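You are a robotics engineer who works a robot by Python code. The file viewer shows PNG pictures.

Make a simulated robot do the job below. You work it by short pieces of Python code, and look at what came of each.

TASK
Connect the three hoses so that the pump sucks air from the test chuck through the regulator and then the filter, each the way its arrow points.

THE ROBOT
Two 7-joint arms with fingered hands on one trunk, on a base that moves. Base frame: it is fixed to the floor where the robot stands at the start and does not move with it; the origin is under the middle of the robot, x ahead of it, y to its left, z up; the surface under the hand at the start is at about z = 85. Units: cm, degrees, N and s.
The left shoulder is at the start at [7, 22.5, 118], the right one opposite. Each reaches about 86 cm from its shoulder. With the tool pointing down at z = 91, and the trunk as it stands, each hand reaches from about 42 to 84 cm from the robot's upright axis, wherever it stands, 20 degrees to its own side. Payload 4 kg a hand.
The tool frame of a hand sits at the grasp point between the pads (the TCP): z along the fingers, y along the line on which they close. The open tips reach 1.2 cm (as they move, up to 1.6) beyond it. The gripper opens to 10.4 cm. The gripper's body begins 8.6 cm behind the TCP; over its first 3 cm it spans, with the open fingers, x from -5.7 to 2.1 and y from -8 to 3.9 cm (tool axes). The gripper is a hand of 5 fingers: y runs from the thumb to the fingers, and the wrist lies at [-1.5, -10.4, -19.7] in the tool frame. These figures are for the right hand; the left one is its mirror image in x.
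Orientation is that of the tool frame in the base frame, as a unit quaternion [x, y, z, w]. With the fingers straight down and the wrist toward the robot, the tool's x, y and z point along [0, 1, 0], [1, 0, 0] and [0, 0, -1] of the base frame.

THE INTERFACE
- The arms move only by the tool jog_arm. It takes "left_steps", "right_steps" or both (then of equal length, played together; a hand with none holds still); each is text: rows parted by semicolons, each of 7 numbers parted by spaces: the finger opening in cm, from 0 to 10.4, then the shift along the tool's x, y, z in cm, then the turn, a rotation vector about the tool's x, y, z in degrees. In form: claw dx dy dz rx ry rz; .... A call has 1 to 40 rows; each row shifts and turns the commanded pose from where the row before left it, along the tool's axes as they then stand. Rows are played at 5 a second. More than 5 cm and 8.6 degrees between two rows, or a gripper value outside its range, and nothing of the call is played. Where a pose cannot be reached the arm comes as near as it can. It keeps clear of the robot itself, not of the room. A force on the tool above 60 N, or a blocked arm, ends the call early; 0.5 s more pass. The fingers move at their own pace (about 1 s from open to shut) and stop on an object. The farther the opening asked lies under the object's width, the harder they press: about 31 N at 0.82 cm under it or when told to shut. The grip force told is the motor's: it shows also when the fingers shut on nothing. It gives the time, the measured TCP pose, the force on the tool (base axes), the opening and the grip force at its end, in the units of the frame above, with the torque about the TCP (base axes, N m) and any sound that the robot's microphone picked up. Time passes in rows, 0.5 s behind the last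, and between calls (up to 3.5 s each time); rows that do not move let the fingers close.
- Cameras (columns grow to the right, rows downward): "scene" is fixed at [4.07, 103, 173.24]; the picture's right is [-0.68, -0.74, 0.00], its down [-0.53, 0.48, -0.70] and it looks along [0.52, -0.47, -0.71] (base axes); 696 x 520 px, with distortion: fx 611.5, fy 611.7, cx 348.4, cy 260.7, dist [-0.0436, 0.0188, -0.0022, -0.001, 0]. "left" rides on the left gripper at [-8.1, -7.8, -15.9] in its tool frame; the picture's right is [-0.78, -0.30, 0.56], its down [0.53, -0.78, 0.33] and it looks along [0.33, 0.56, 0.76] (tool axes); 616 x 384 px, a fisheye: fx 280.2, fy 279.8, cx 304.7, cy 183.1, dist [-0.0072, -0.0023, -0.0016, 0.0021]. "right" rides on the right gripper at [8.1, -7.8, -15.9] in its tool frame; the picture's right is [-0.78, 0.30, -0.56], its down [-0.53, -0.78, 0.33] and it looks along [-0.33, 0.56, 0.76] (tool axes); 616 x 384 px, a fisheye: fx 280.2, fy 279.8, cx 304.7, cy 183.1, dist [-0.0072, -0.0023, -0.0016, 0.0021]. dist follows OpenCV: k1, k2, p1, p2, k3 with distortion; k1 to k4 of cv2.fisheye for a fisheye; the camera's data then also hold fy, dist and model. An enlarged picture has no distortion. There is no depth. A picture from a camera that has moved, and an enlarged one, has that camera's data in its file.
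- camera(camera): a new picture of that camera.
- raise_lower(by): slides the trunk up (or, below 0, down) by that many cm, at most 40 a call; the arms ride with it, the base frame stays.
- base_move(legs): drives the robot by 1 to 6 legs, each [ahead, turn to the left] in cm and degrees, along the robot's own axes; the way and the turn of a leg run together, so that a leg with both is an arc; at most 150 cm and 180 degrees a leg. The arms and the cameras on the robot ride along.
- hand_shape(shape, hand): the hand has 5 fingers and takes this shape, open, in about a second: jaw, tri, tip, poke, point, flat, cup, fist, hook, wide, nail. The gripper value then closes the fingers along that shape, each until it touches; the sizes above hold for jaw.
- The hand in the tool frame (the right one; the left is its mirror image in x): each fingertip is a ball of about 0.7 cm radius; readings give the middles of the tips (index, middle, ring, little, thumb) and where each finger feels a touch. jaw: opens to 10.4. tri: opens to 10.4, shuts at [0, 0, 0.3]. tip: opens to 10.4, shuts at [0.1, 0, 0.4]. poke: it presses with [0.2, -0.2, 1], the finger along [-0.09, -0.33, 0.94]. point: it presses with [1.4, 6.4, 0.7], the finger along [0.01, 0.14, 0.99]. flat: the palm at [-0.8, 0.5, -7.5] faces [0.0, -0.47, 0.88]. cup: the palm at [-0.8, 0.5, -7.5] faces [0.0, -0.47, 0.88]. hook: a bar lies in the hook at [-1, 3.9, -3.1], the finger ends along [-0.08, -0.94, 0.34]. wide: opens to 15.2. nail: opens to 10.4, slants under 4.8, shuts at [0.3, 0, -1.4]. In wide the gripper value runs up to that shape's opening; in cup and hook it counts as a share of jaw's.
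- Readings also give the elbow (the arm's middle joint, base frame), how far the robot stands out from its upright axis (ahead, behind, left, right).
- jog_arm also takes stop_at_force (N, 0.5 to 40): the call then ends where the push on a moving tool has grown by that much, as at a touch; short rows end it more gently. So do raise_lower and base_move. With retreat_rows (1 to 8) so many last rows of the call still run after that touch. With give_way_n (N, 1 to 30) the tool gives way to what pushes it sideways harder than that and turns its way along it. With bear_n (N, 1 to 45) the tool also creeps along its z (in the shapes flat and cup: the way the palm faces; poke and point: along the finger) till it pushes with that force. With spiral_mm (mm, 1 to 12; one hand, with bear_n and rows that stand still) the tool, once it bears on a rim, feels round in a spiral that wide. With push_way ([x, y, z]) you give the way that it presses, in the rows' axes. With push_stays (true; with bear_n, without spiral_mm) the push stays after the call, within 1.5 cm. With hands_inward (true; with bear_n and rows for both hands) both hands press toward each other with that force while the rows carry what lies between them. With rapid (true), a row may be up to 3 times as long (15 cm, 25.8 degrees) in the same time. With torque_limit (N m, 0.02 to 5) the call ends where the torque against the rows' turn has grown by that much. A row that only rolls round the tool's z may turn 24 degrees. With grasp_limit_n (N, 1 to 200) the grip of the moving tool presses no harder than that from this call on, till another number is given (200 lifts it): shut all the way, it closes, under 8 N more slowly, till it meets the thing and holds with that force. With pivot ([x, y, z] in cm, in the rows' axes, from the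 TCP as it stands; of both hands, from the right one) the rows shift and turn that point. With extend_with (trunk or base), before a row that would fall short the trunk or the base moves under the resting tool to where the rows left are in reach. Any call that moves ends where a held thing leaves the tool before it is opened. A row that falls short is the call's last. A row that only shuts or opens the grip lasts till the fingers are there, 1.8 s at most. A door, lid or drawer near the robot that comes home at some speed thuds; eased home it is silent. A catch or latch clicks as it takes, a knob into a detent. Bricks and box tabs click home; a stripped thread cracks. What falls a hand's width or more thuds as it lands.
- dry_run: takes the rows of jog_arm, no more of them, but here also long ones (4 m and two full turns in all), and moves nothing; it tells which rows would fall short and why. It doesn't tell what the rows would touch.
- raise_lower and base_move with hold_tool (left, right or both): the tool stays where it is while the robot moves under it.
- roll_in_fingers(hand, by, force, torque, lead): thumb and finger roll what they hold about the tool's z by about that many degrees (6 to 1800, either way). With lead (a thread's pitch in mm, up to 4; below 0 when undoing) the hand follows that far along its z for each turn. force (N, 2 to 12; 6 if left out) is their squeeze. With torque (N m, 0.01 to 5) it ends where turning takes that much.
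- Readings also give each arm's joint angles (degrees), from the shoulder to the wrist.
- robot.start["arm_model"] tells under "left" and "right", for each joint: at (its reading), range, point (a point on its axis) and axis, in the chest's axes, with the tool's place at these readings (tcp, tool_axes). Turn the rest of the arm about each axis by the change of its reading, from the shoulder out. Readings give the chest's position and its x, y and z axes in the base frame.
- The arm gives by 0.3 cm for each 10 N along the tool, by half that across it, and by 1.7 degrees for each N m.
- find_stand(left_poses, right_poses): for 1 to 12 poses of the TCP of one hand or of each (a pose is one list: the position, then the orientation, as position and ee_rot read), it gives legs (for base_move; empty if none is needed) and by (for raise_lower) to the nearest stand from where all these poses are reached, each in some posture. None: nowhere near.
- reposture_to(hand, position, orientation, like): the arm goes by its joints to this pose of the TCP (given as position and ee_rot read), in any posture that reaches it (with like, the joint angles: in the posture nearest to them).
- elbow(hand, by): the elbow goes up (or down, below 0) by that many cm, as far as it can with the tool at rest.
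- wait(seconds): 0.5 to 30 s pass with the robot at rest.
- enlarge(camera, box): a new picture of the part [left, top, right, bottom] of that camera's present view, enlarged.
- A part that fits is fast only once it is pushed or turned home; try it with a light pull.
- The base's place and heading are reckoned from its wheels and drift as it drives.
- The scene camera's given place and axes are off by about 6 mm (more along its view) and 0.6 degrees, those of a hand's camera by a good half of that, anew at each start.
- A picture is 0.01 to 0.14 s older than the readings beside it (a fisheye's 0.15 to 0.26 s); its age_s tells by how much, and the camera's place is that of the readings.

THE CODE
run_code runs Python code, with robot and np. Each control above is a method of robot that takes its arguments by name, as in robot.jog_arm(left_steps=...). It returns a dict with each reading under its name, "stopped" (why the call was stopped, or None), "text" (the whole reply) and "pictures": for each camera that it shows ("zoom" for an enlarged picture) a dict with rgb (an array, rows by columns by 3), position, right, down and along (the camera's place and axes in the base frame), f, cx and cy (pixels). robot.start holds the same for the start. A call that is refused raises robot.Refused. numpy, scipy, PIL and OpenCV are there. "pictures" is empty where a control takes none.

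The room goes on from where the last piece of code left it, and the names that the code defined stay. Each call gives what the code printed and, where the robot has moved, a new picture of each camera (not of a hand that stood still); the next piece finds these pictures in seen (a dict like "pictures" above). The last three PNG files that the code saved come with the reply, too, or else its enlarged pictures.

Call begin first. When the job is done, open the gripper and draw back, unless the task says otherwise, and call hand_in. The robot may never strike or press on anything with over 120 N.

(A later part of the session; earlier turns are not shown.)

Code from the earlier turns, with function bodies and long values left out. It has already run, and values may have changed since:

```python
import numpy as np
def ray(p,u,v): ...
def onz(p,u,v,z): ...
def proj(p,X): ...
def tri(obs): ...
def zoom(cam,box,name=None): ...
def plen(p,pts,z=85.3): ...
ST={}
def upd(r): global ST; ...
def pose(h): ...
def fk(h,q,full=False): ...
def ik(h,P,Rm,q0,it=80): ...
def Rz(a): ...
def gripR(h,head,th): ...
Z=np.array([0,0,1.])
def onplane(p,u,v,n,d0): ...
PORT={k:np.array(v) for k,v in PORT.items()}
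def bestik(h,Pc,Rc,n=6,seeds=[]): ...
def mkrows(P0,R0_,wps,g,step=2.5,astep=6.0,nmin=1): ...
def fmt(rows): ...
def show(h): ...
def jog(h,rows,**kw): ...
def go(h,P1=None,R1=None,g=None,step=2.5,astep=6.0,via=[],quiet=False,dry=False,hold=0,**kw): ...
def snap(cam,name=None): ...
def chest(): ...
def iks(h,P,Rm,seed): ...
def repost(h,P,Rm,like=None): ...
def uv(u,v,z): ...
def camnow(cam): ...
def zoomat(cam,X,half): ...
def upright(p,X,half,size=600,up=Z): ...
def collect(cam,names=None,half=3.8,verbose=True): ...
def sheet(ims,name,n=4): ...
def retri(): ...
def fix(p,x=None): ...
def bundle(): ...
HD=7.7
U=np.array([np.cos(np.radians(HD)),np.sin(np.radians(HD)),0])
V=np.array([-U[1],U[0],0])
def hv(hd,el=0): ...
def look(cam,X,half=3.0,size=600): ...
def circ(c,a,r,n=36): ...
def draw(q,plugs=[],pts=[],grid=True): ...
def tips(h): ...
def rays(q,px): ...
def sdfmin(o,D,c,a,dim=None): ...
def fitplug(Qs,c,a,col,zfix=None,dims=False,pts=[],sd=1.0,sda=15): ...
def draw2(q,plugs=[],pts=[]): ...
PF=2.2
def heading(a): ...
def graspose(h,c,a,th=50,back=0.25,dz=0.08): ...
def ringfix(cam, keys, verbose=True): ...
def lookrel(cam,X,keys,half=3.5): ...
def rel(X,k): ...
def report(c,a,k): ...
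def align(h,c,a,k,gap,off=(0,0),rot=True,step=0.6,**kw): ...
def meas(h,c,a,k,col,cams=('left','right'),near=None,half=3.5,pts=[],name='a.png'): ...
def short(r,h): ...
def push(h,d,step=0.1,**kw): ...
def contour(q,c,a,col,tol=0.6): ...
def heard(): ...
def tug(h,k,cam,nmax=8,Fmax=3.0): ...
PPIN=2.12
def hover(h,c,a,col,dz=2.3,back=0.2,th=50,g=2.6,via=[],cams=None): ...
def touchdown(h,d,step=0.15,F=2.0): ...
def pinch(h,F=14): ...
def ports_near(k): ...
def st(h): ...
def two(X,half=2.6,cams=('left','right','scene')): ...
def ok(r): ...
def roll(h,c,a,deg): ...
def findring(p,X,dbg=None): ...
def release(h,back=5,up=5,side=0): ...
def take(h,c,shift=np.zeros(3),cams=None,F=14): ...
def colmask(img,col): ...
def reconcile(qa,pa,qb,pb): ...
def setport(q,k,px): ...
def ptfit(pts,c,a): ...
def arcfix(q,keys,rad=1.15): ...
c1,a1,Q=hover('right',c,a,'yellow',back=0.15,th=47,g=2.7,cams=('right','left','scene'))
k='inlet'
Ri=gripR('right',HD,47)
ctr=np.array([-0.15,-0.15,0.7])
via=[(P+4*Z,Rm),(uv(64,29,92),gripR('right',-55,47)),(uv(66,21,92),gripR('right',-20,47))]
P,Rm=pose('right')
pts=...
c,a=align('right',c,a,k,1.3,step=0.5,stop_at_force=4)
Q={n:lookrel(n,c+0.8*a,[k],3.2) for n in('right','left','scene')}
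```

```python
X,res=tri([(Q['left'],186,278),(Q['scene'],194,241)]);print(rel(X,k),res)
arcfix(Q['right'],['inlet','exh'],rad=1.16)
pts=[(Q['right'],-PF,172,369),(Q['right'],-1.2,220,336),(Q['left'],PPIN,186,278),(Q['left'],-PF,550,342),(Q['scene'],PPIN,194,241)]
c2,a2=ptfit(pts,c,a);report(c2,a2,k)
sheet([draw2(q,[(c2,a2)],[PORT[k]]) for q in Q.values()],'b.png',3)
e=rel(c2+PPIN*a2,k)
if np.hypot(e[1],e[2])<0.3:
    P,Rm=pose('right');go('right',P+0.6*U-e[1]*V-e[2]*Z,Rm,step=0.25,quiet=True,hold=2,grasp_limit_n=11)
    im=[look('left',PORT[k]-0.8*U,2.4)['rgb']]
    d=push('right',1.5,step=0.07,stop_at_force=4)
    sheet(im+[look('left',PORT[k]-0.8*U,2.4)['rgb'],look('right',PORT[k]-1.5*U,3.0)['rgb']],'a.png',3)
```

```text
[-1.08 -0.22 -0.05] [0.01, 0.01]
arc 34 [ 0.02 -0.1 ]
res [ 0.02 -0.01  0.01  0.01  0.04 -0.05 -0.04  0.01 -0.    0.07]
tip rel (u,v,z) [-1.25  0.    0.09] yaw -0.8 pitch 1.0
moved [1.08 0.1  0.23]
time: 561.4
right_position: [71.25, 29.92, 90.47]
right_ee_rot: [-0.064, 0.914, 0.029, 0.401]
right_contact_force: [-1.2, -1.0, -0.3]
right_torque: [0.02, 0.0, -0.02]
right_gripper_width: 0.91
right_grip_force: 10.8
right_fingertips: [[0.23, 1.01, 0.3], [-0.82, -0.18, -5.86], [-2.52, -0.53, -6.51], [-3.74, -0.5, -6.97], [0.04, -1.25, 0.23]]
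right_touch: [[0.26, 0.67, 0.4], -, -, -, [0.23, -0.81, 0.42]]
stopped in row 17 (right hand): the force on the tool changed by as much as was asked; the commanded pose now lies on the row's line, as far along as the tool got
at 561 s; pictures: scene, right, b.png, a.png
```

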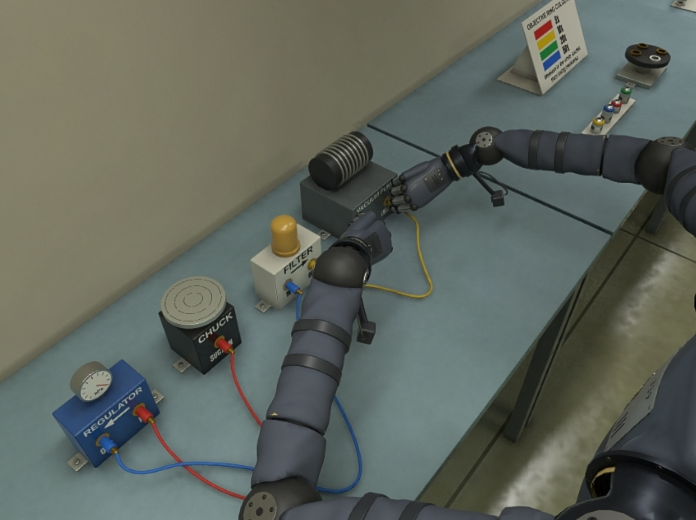

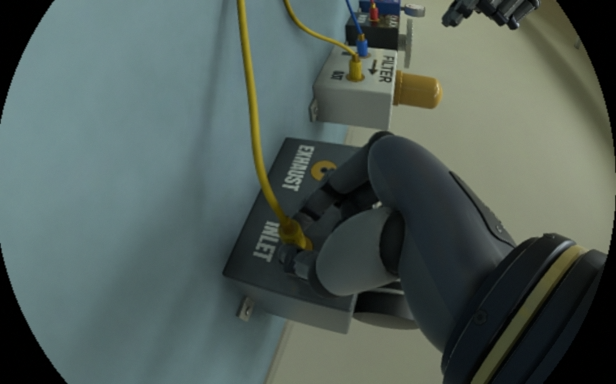

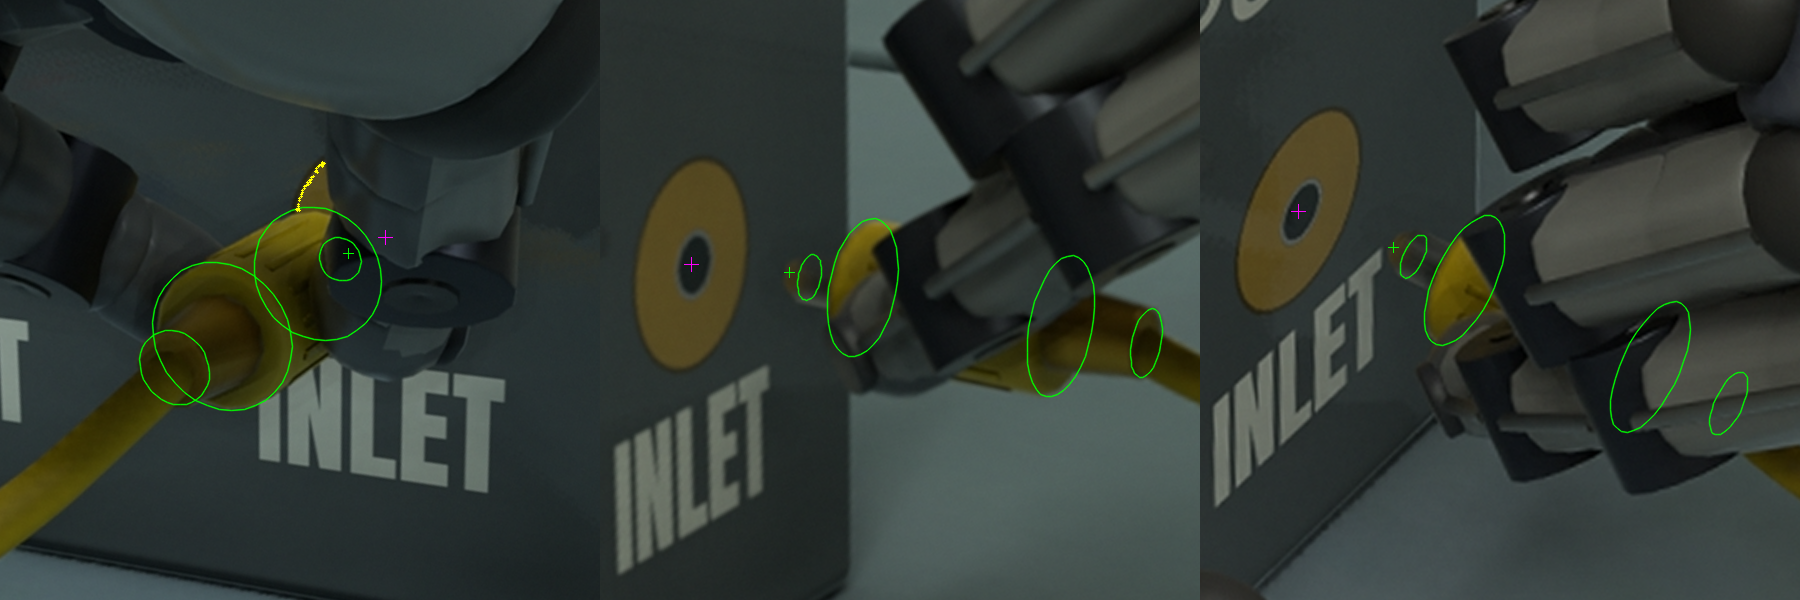

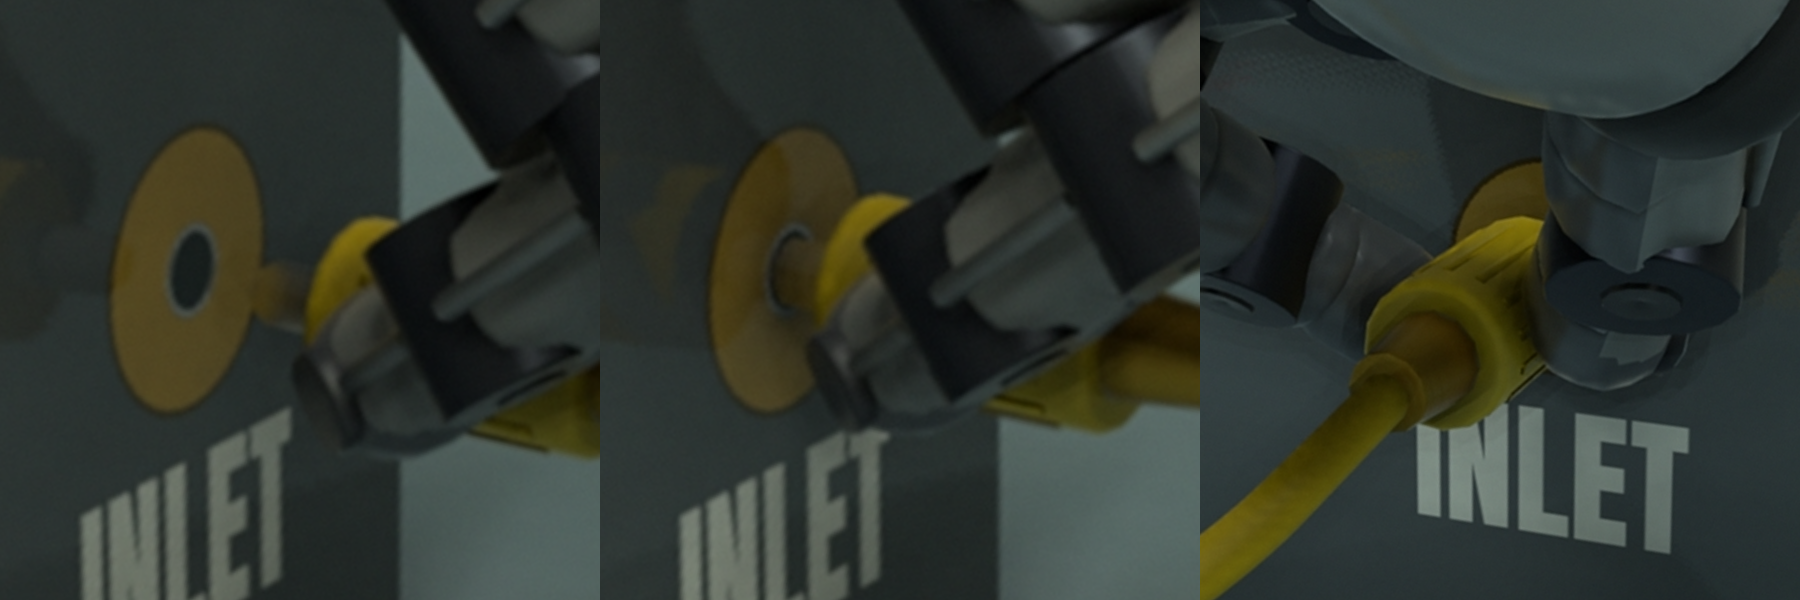

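```python
d=push('right',1.35,step=0.1,stop_at_force=16,grasp_limit_n=18)
r=jog('right',[[0,0,0,0,0,0,0]]*1,grasp_limit_n=8);st('right');print(heard())
sheet([look('left',PORT[k]-0.8*U,2.4)['rgb'],look('right',PORT[k]-1.5*U,3.0)['rgb']],'a.png',2)
```

```text
moved [ 0.8   0.09 -0.03]
time: 564.5
right_position: [72.03, 30.12, 90.44]
right_ee_rot: [-0.065, 0.915, 0.03, 0.397]
right_contact_force: [-12.7, -1.6, 1.0]
right_torque: [-0.01, 0.03, 0.04]
right_gripper_width: 0.88
right_grip_force: 17.9
right_fingertips: [[0.06, 1.0, 0.39], [-0.82, -0.18, -5.86], [-2.52, -0.53, -6.51], [-3.74, -0.5, -6.97], [0.18, -1.29, 0.22]]
right_touch: [[0.13, 0.65, 0.45], -, -, -, [0.2, -0.82, 0.23]]
heard: snap
  w 0.91 gf 9.7 tips [0.31, 1.13, 0.5] [0.05, -1.29, 0.28] touch [[0.29, 0.74, 0.43], [0.12, -0.89, 0.38]] F [-11.9, -2.7, 0.8] None
[]
at 565 s; pictures: scene, right, a.png
```

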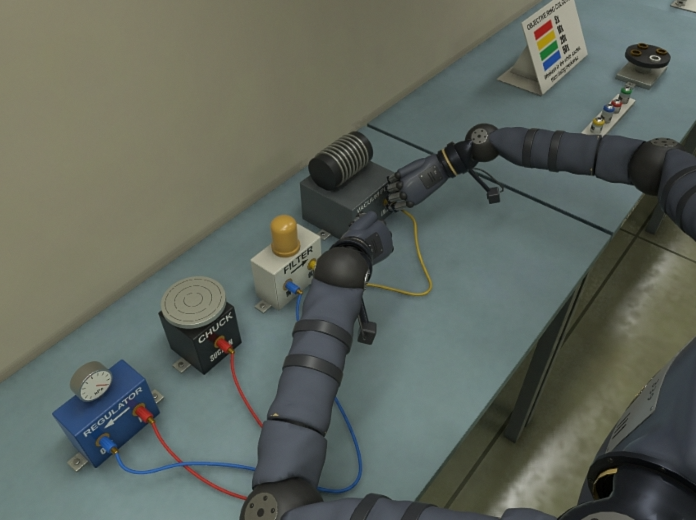

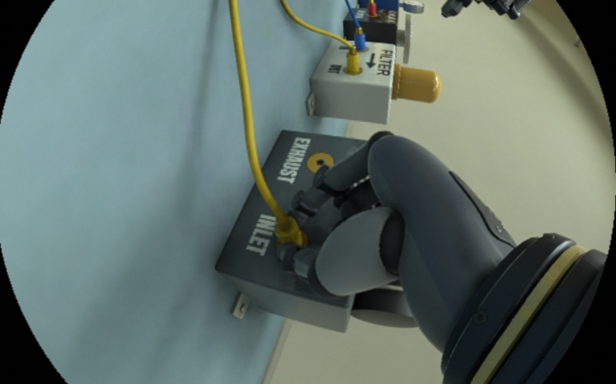

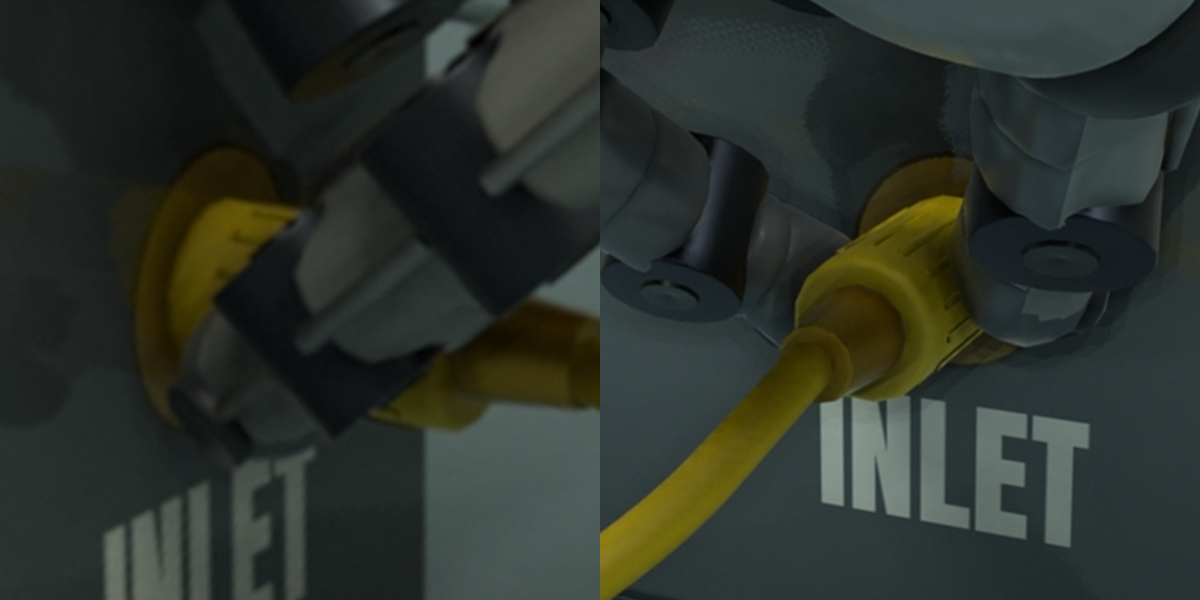

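```python
P,Rm=pose('right');go('right',P-0.65*U,Rm,step=0.1,quiet=True)
im1=tug('right',k,'left',9,2.0)
release('right',7,8,-2)
upd(robot.wait(seconds=0.5))
sheet([im1,look('left',PORT[k]-1.2*U+3*V,4.5)['rgb'],look('right',PORT[k]-1.2*U+3*V,6)['rgb']],'a.png',3)
```

```text
0 pull -0.77 [-0.73 -0.33  0.46] 3.7 1.0 []
1 pull 0.54 [ 0.66 -0.83  1.27] 3.5 0.74 []
2 pull 2.32 [ 2.35 -0.07  1.77] 8.2 0.98 []
right P [65.25 27.05 98.34] q [72.3, 68.2, -78.8, 87.1, 125.1, -38.4, -112.2] F [0.3, 0.5, -0.1] w 2.87 gf 0.1 stop None
  err [ 0.14 -0.02 -0.24] 0.11
[] []
at 577 s; pictures: scene, right, a.png
```

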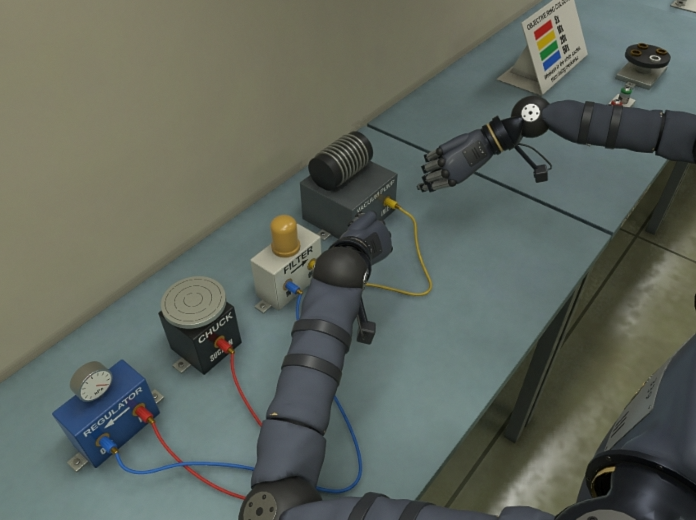

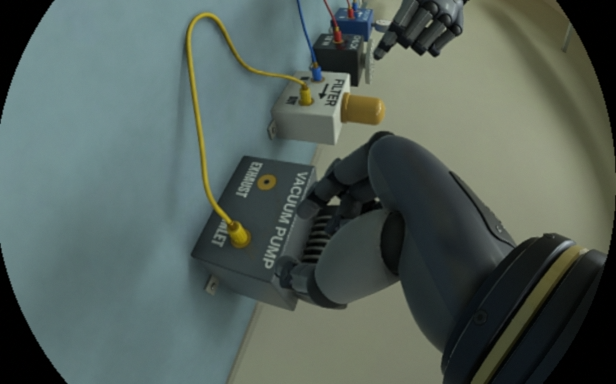

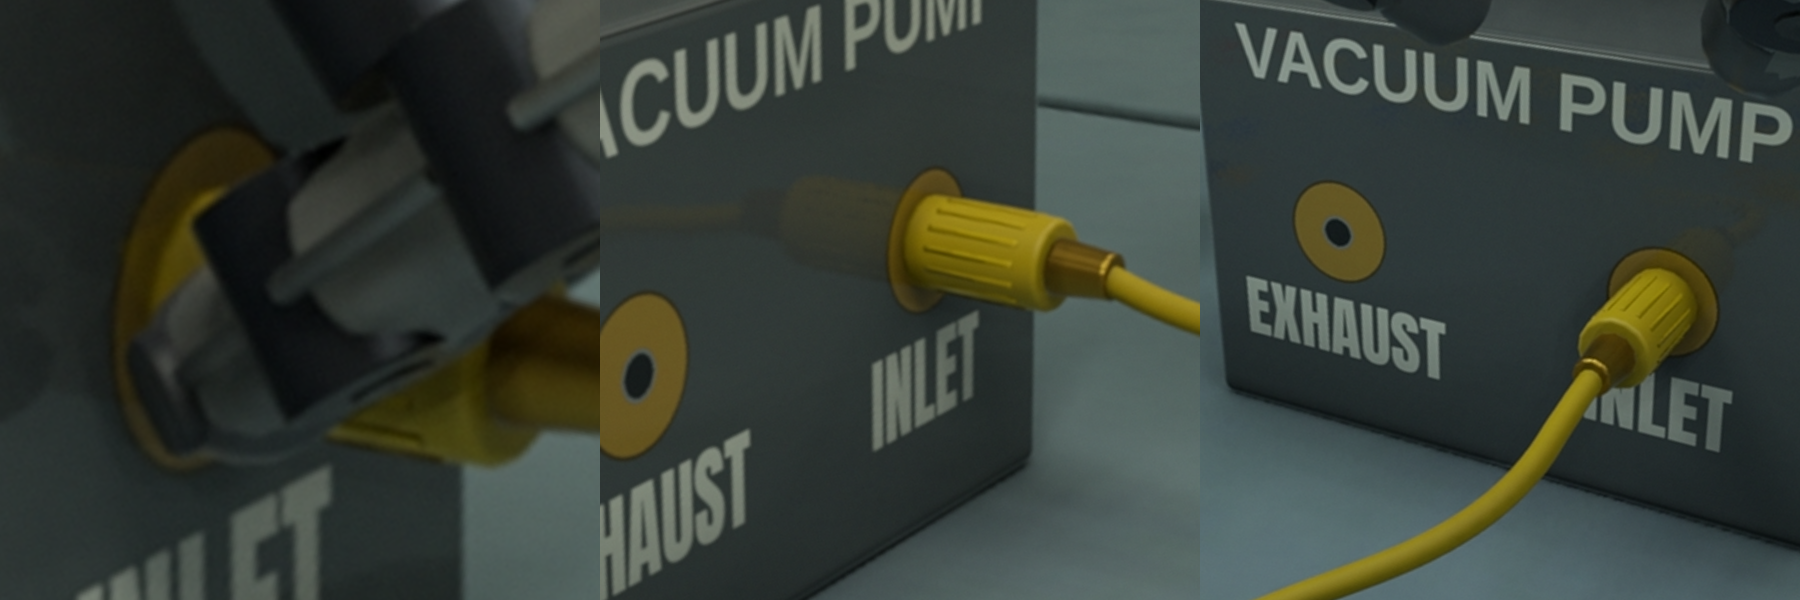

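```python
ok(go('right',uv(55,22,115),gripR('right',0,35),g=6.0,via=[(uv(62,18,106),gripR('right',5,45))]))
ok(go('left',uv(54,58,118),gripR('left',10,35),g=6.0,via=[(uv(62,46,110),gripR('left',-5,50))]))
r=upd(robot.wait(seconds=8));print(heard())
ims=[]
for n in('regOUT','regIN','chuck','filIN','filOUT','inlet'):
    q=look('scene',PORT[n]-1.2*U,3.0,500);ims.append(draw(q,[(PORT[n]-1.2*U,U)],[]))
sheet(ims,'a.png',3)
```

```text
right P [ 51.44  29.25 115.26] q [92.5, 80.6, -70.6, 114.9, 108.8, -61.1, -60.5] F [-0.2, -0.2, -0.3] w 5.91 gf 0.2 stop None
  err [-0.12  0.08  0.26] 0.2
left P [ 45.56  64.64 118.19] q [81.5, 36.2, -47.8, 122.0, 76.5, -83.6, -17.7] F [-0.1, 0.4, -0.3] w 5.87 gf 0.1 stop None
  err [-0.18 -0.07  0.19] 0.37
[]
at 590 s; pictures: scene, right, left, a.png
```

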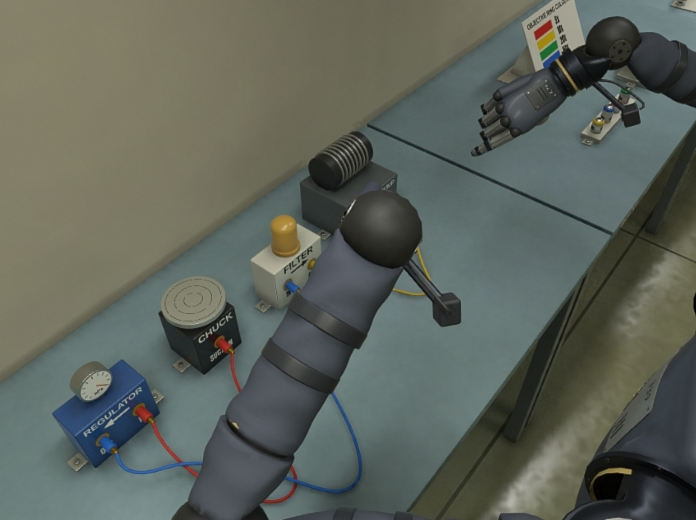

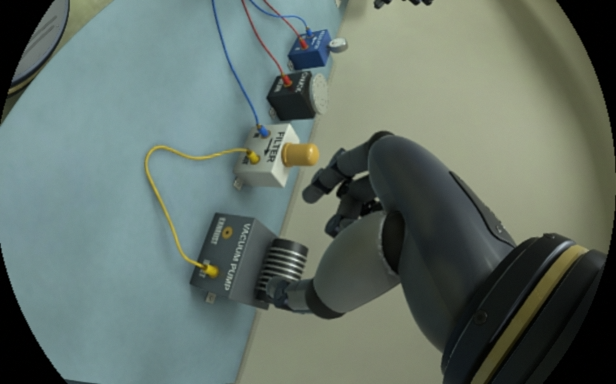

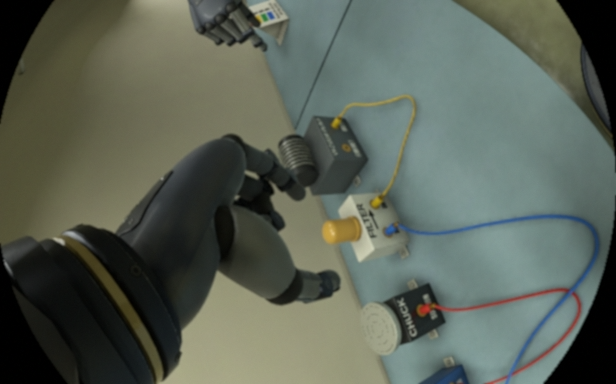

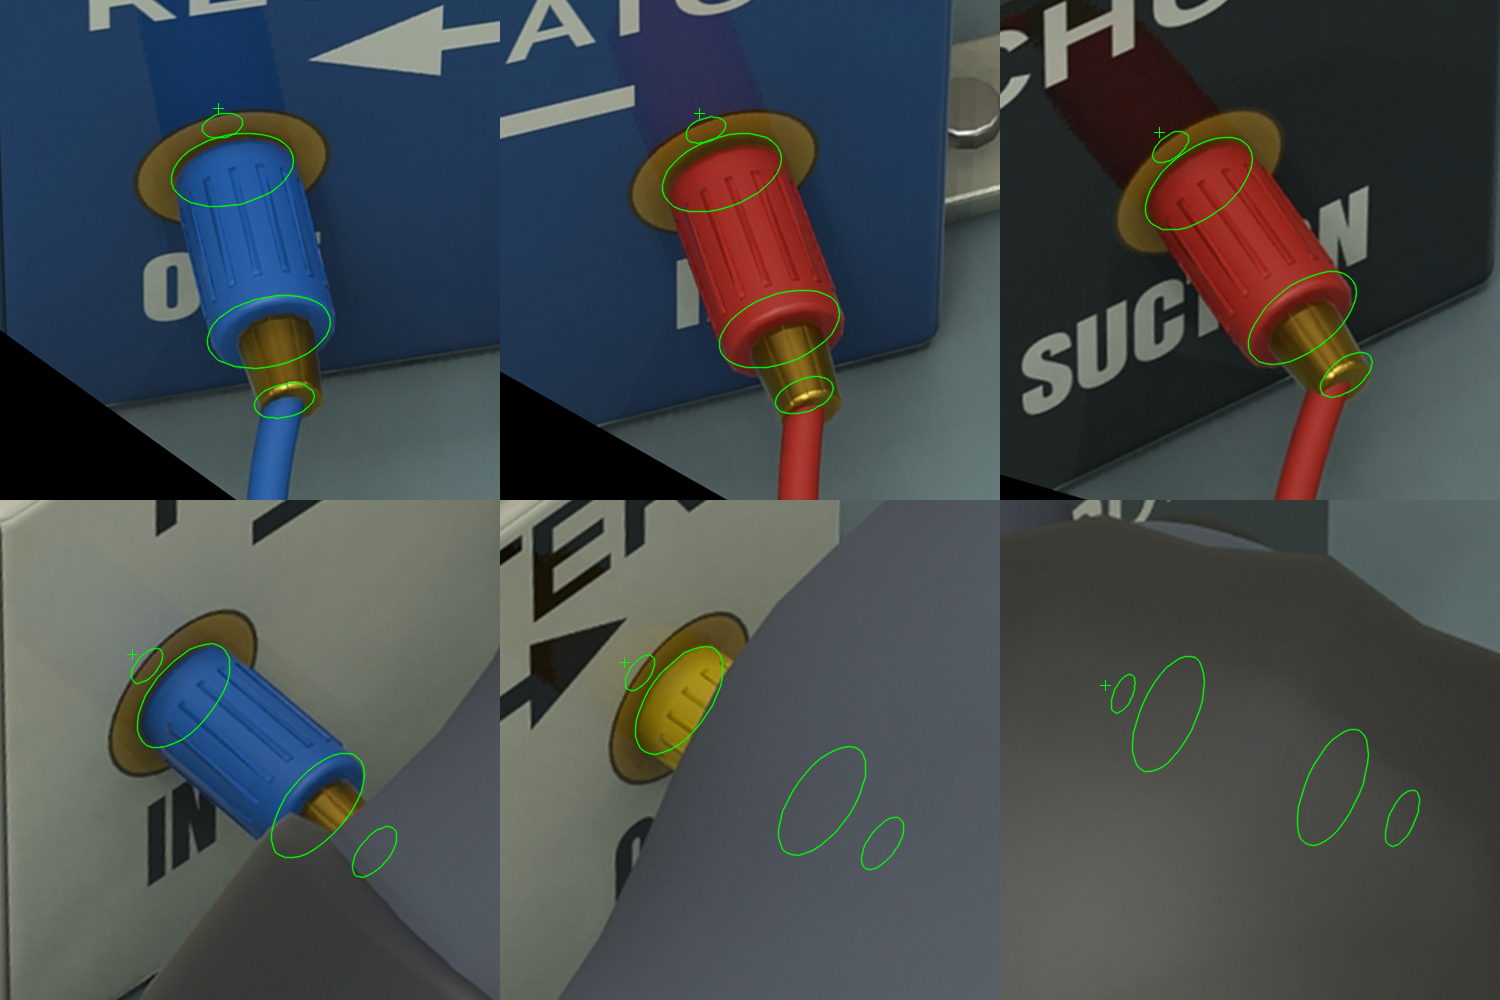

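```python
ok(go('left',uv(50,98,116),gripR('left',10,35)))
go('right',uv(69,55,105),gripR('right',58,62),via=[(uv(62,42,112),gripR('right',30,50))],dry=True)
ok(go('right',uv(69,55,105),gripR('right',58,62),via=[(uv(62,42,112),gripR('right',30,50))],hold=2))
upd(robot.wait(seconds=0.5))
ims=[]
for n in('regOUT','regIN','chuck','filIN'):
    q=look('right',PORT[n]-1.0*U,2.2,500)
    if q: ims.append(q['rgb'])
sheet(ims,'a.png',4)
```

```text
left P [ 36.49 104.06 115.97] q [52.6, 104.5, -37.3, 100.4, 138.2, -70.3, -98.7] F [0.1, 0.4, 0.1] w 5.87 gf 0.0 stop None
  err [ 0.07  0.24 -0.03] 0.2
every row is in reach
right fingertips at the last pose, as now bent (base frame): [[57.8, 66.0, 104.8], [59.2, 60.4, 108.0], [59.5, 60.3, 109.8], [59.6, 60.1, 111.1], [64.2, 62.0, 104.8]]
right P [ 60.84  63.66 104.92] q [71.3, 24.6, -64.1, 70.8, 125.0, -60.8, -135.2] F [-0.1, -0.7, -1.1] w 5.91 gf 0.0 stop None
  err [-0.17 -0.09 -0.08] 0.4
at 599 s; pictures: scene, right, left, a.png
```

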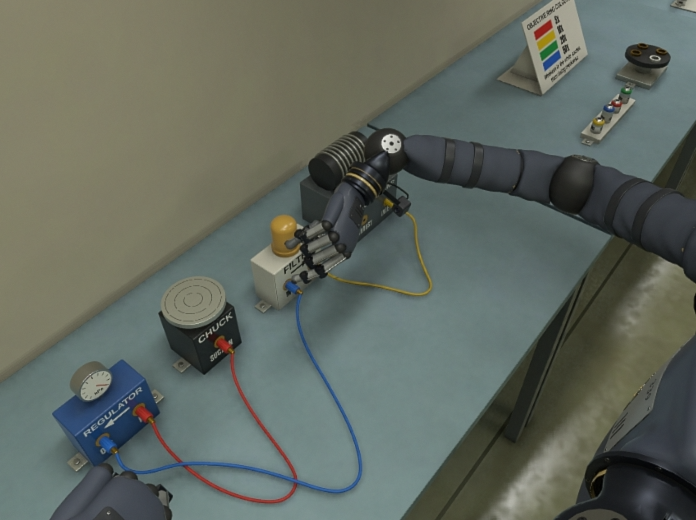

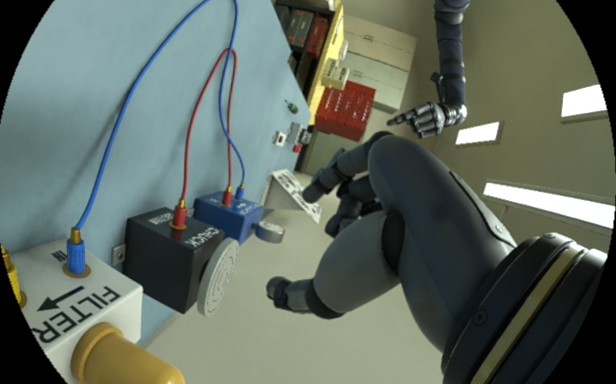

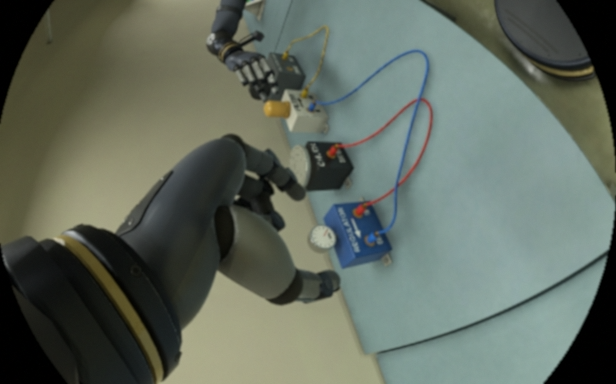

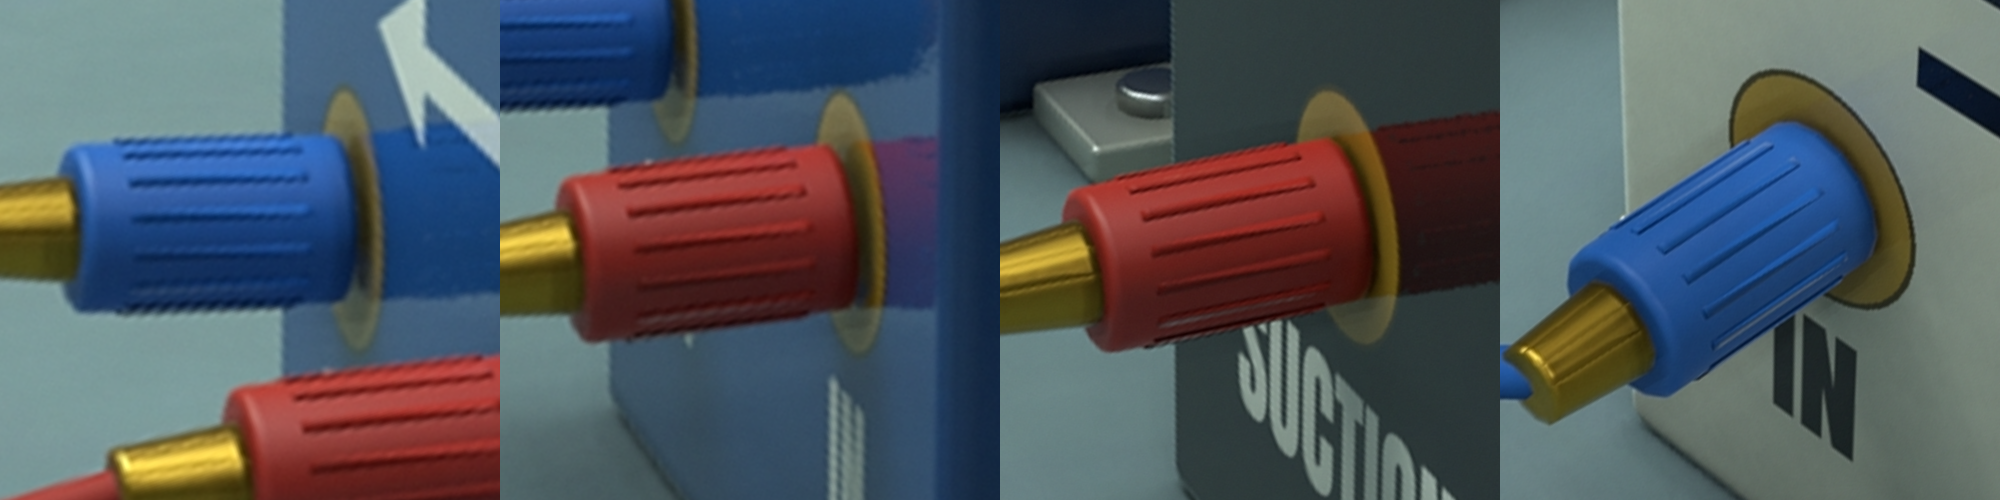

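```python
ok(go('right',uv(50,16,118),gripR('right',0,30),g=10.0,via=[(uv(60,42,114),gripR('right',30,50))]))
ok(go('left',uv(45,108,120),gripR('left',15,30),g=10.0))
r=upd(robot.wait(seconds=5));print(heard(),ST['left_contact_force'],ST['right_contact_force'])
ims=[]
for n in('regOUT','regIN','chuck','filIN','filOUT','inlet'):
    q=look('scene',PORT[n]-1.2*U,4.0,450);ims.append(q['rgb'])
sheet(ims,'a.png',3)
zoom('scene',[40,120,480,519],'b.png')
```

```text
right P [ 47.33  22.53 117.81] q [94.9, 87.5, -64.8, 109.7, 120.2, -75.4, -66.9] F [-0.1, -0.3, -0.4] w 9.28 gf 0.0 stop None
  err [-0.08 -0.03 -0.19] 0.5
left P [ 29.93 113.08 119.95] q [53.8, 108.1, -35.2, 83.5, 140.2, -87.7, -101.6] F [-0.3, -0.3, 1.0] w 9.27 gf 0.1 stop None
  err [-0.19  0.02 -0.05] 0.56
[] [-0.5, 0.5, 0.0] [0.3, -0.2, 0.0]
at 611 s; pictures: scene, right, left, a.png, b.png
```

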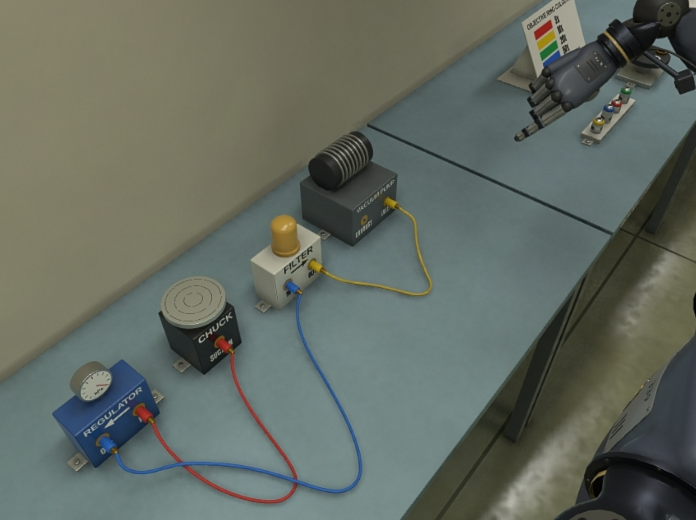

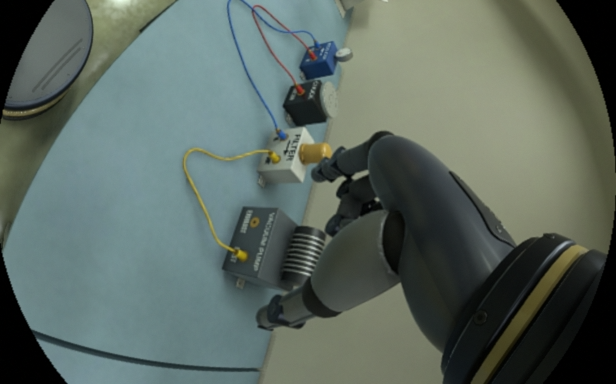

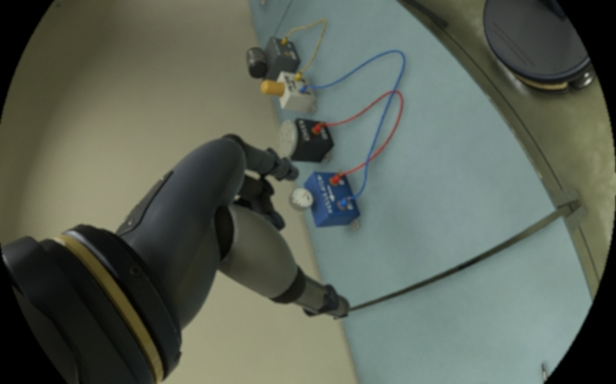

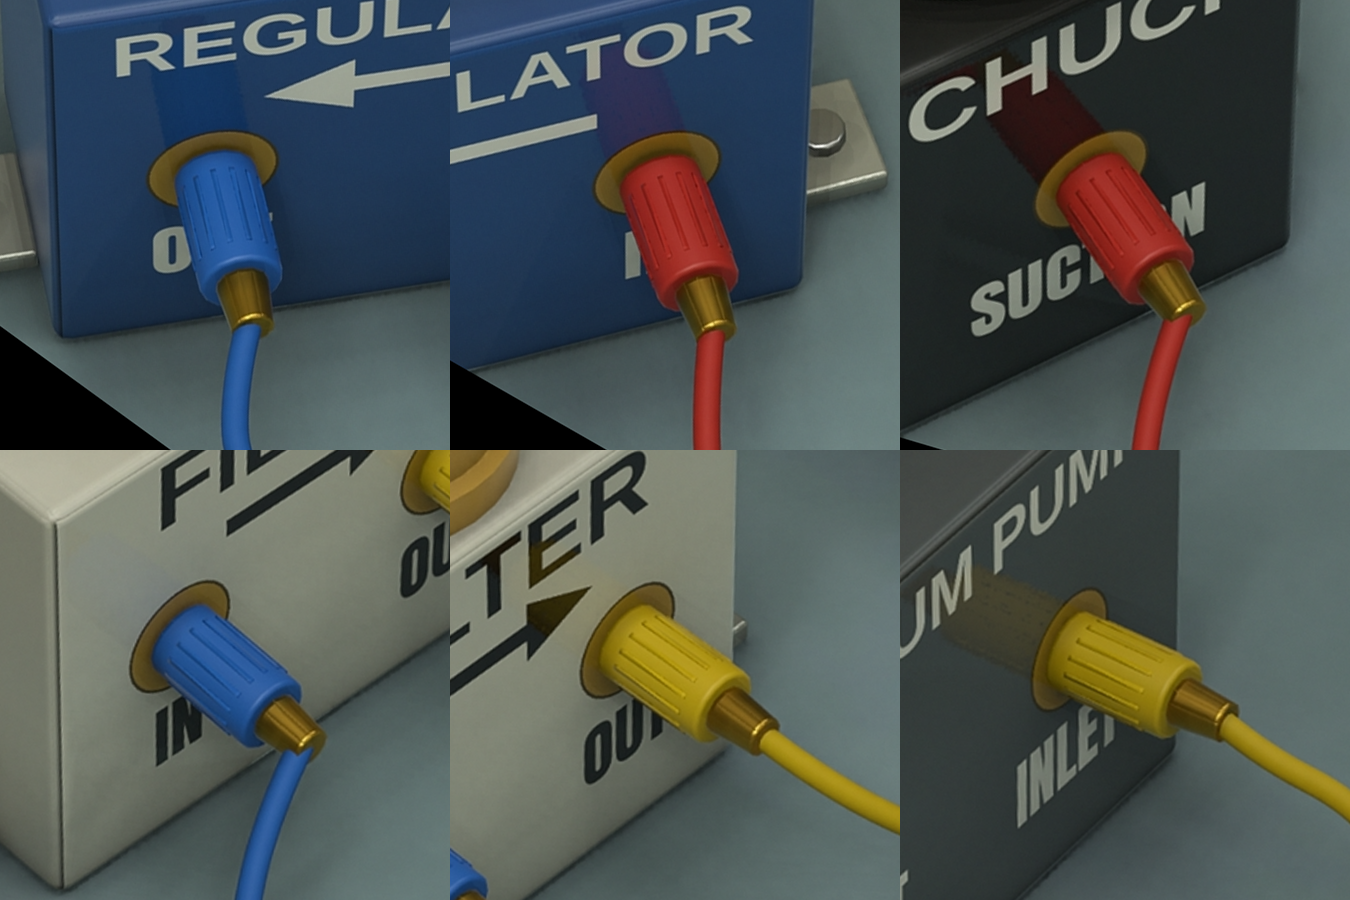

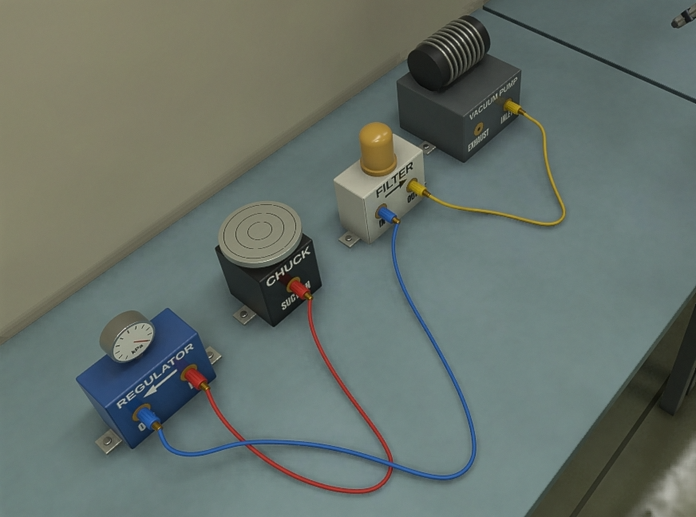

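Request:
hand_in()

```text
Handed in.
```

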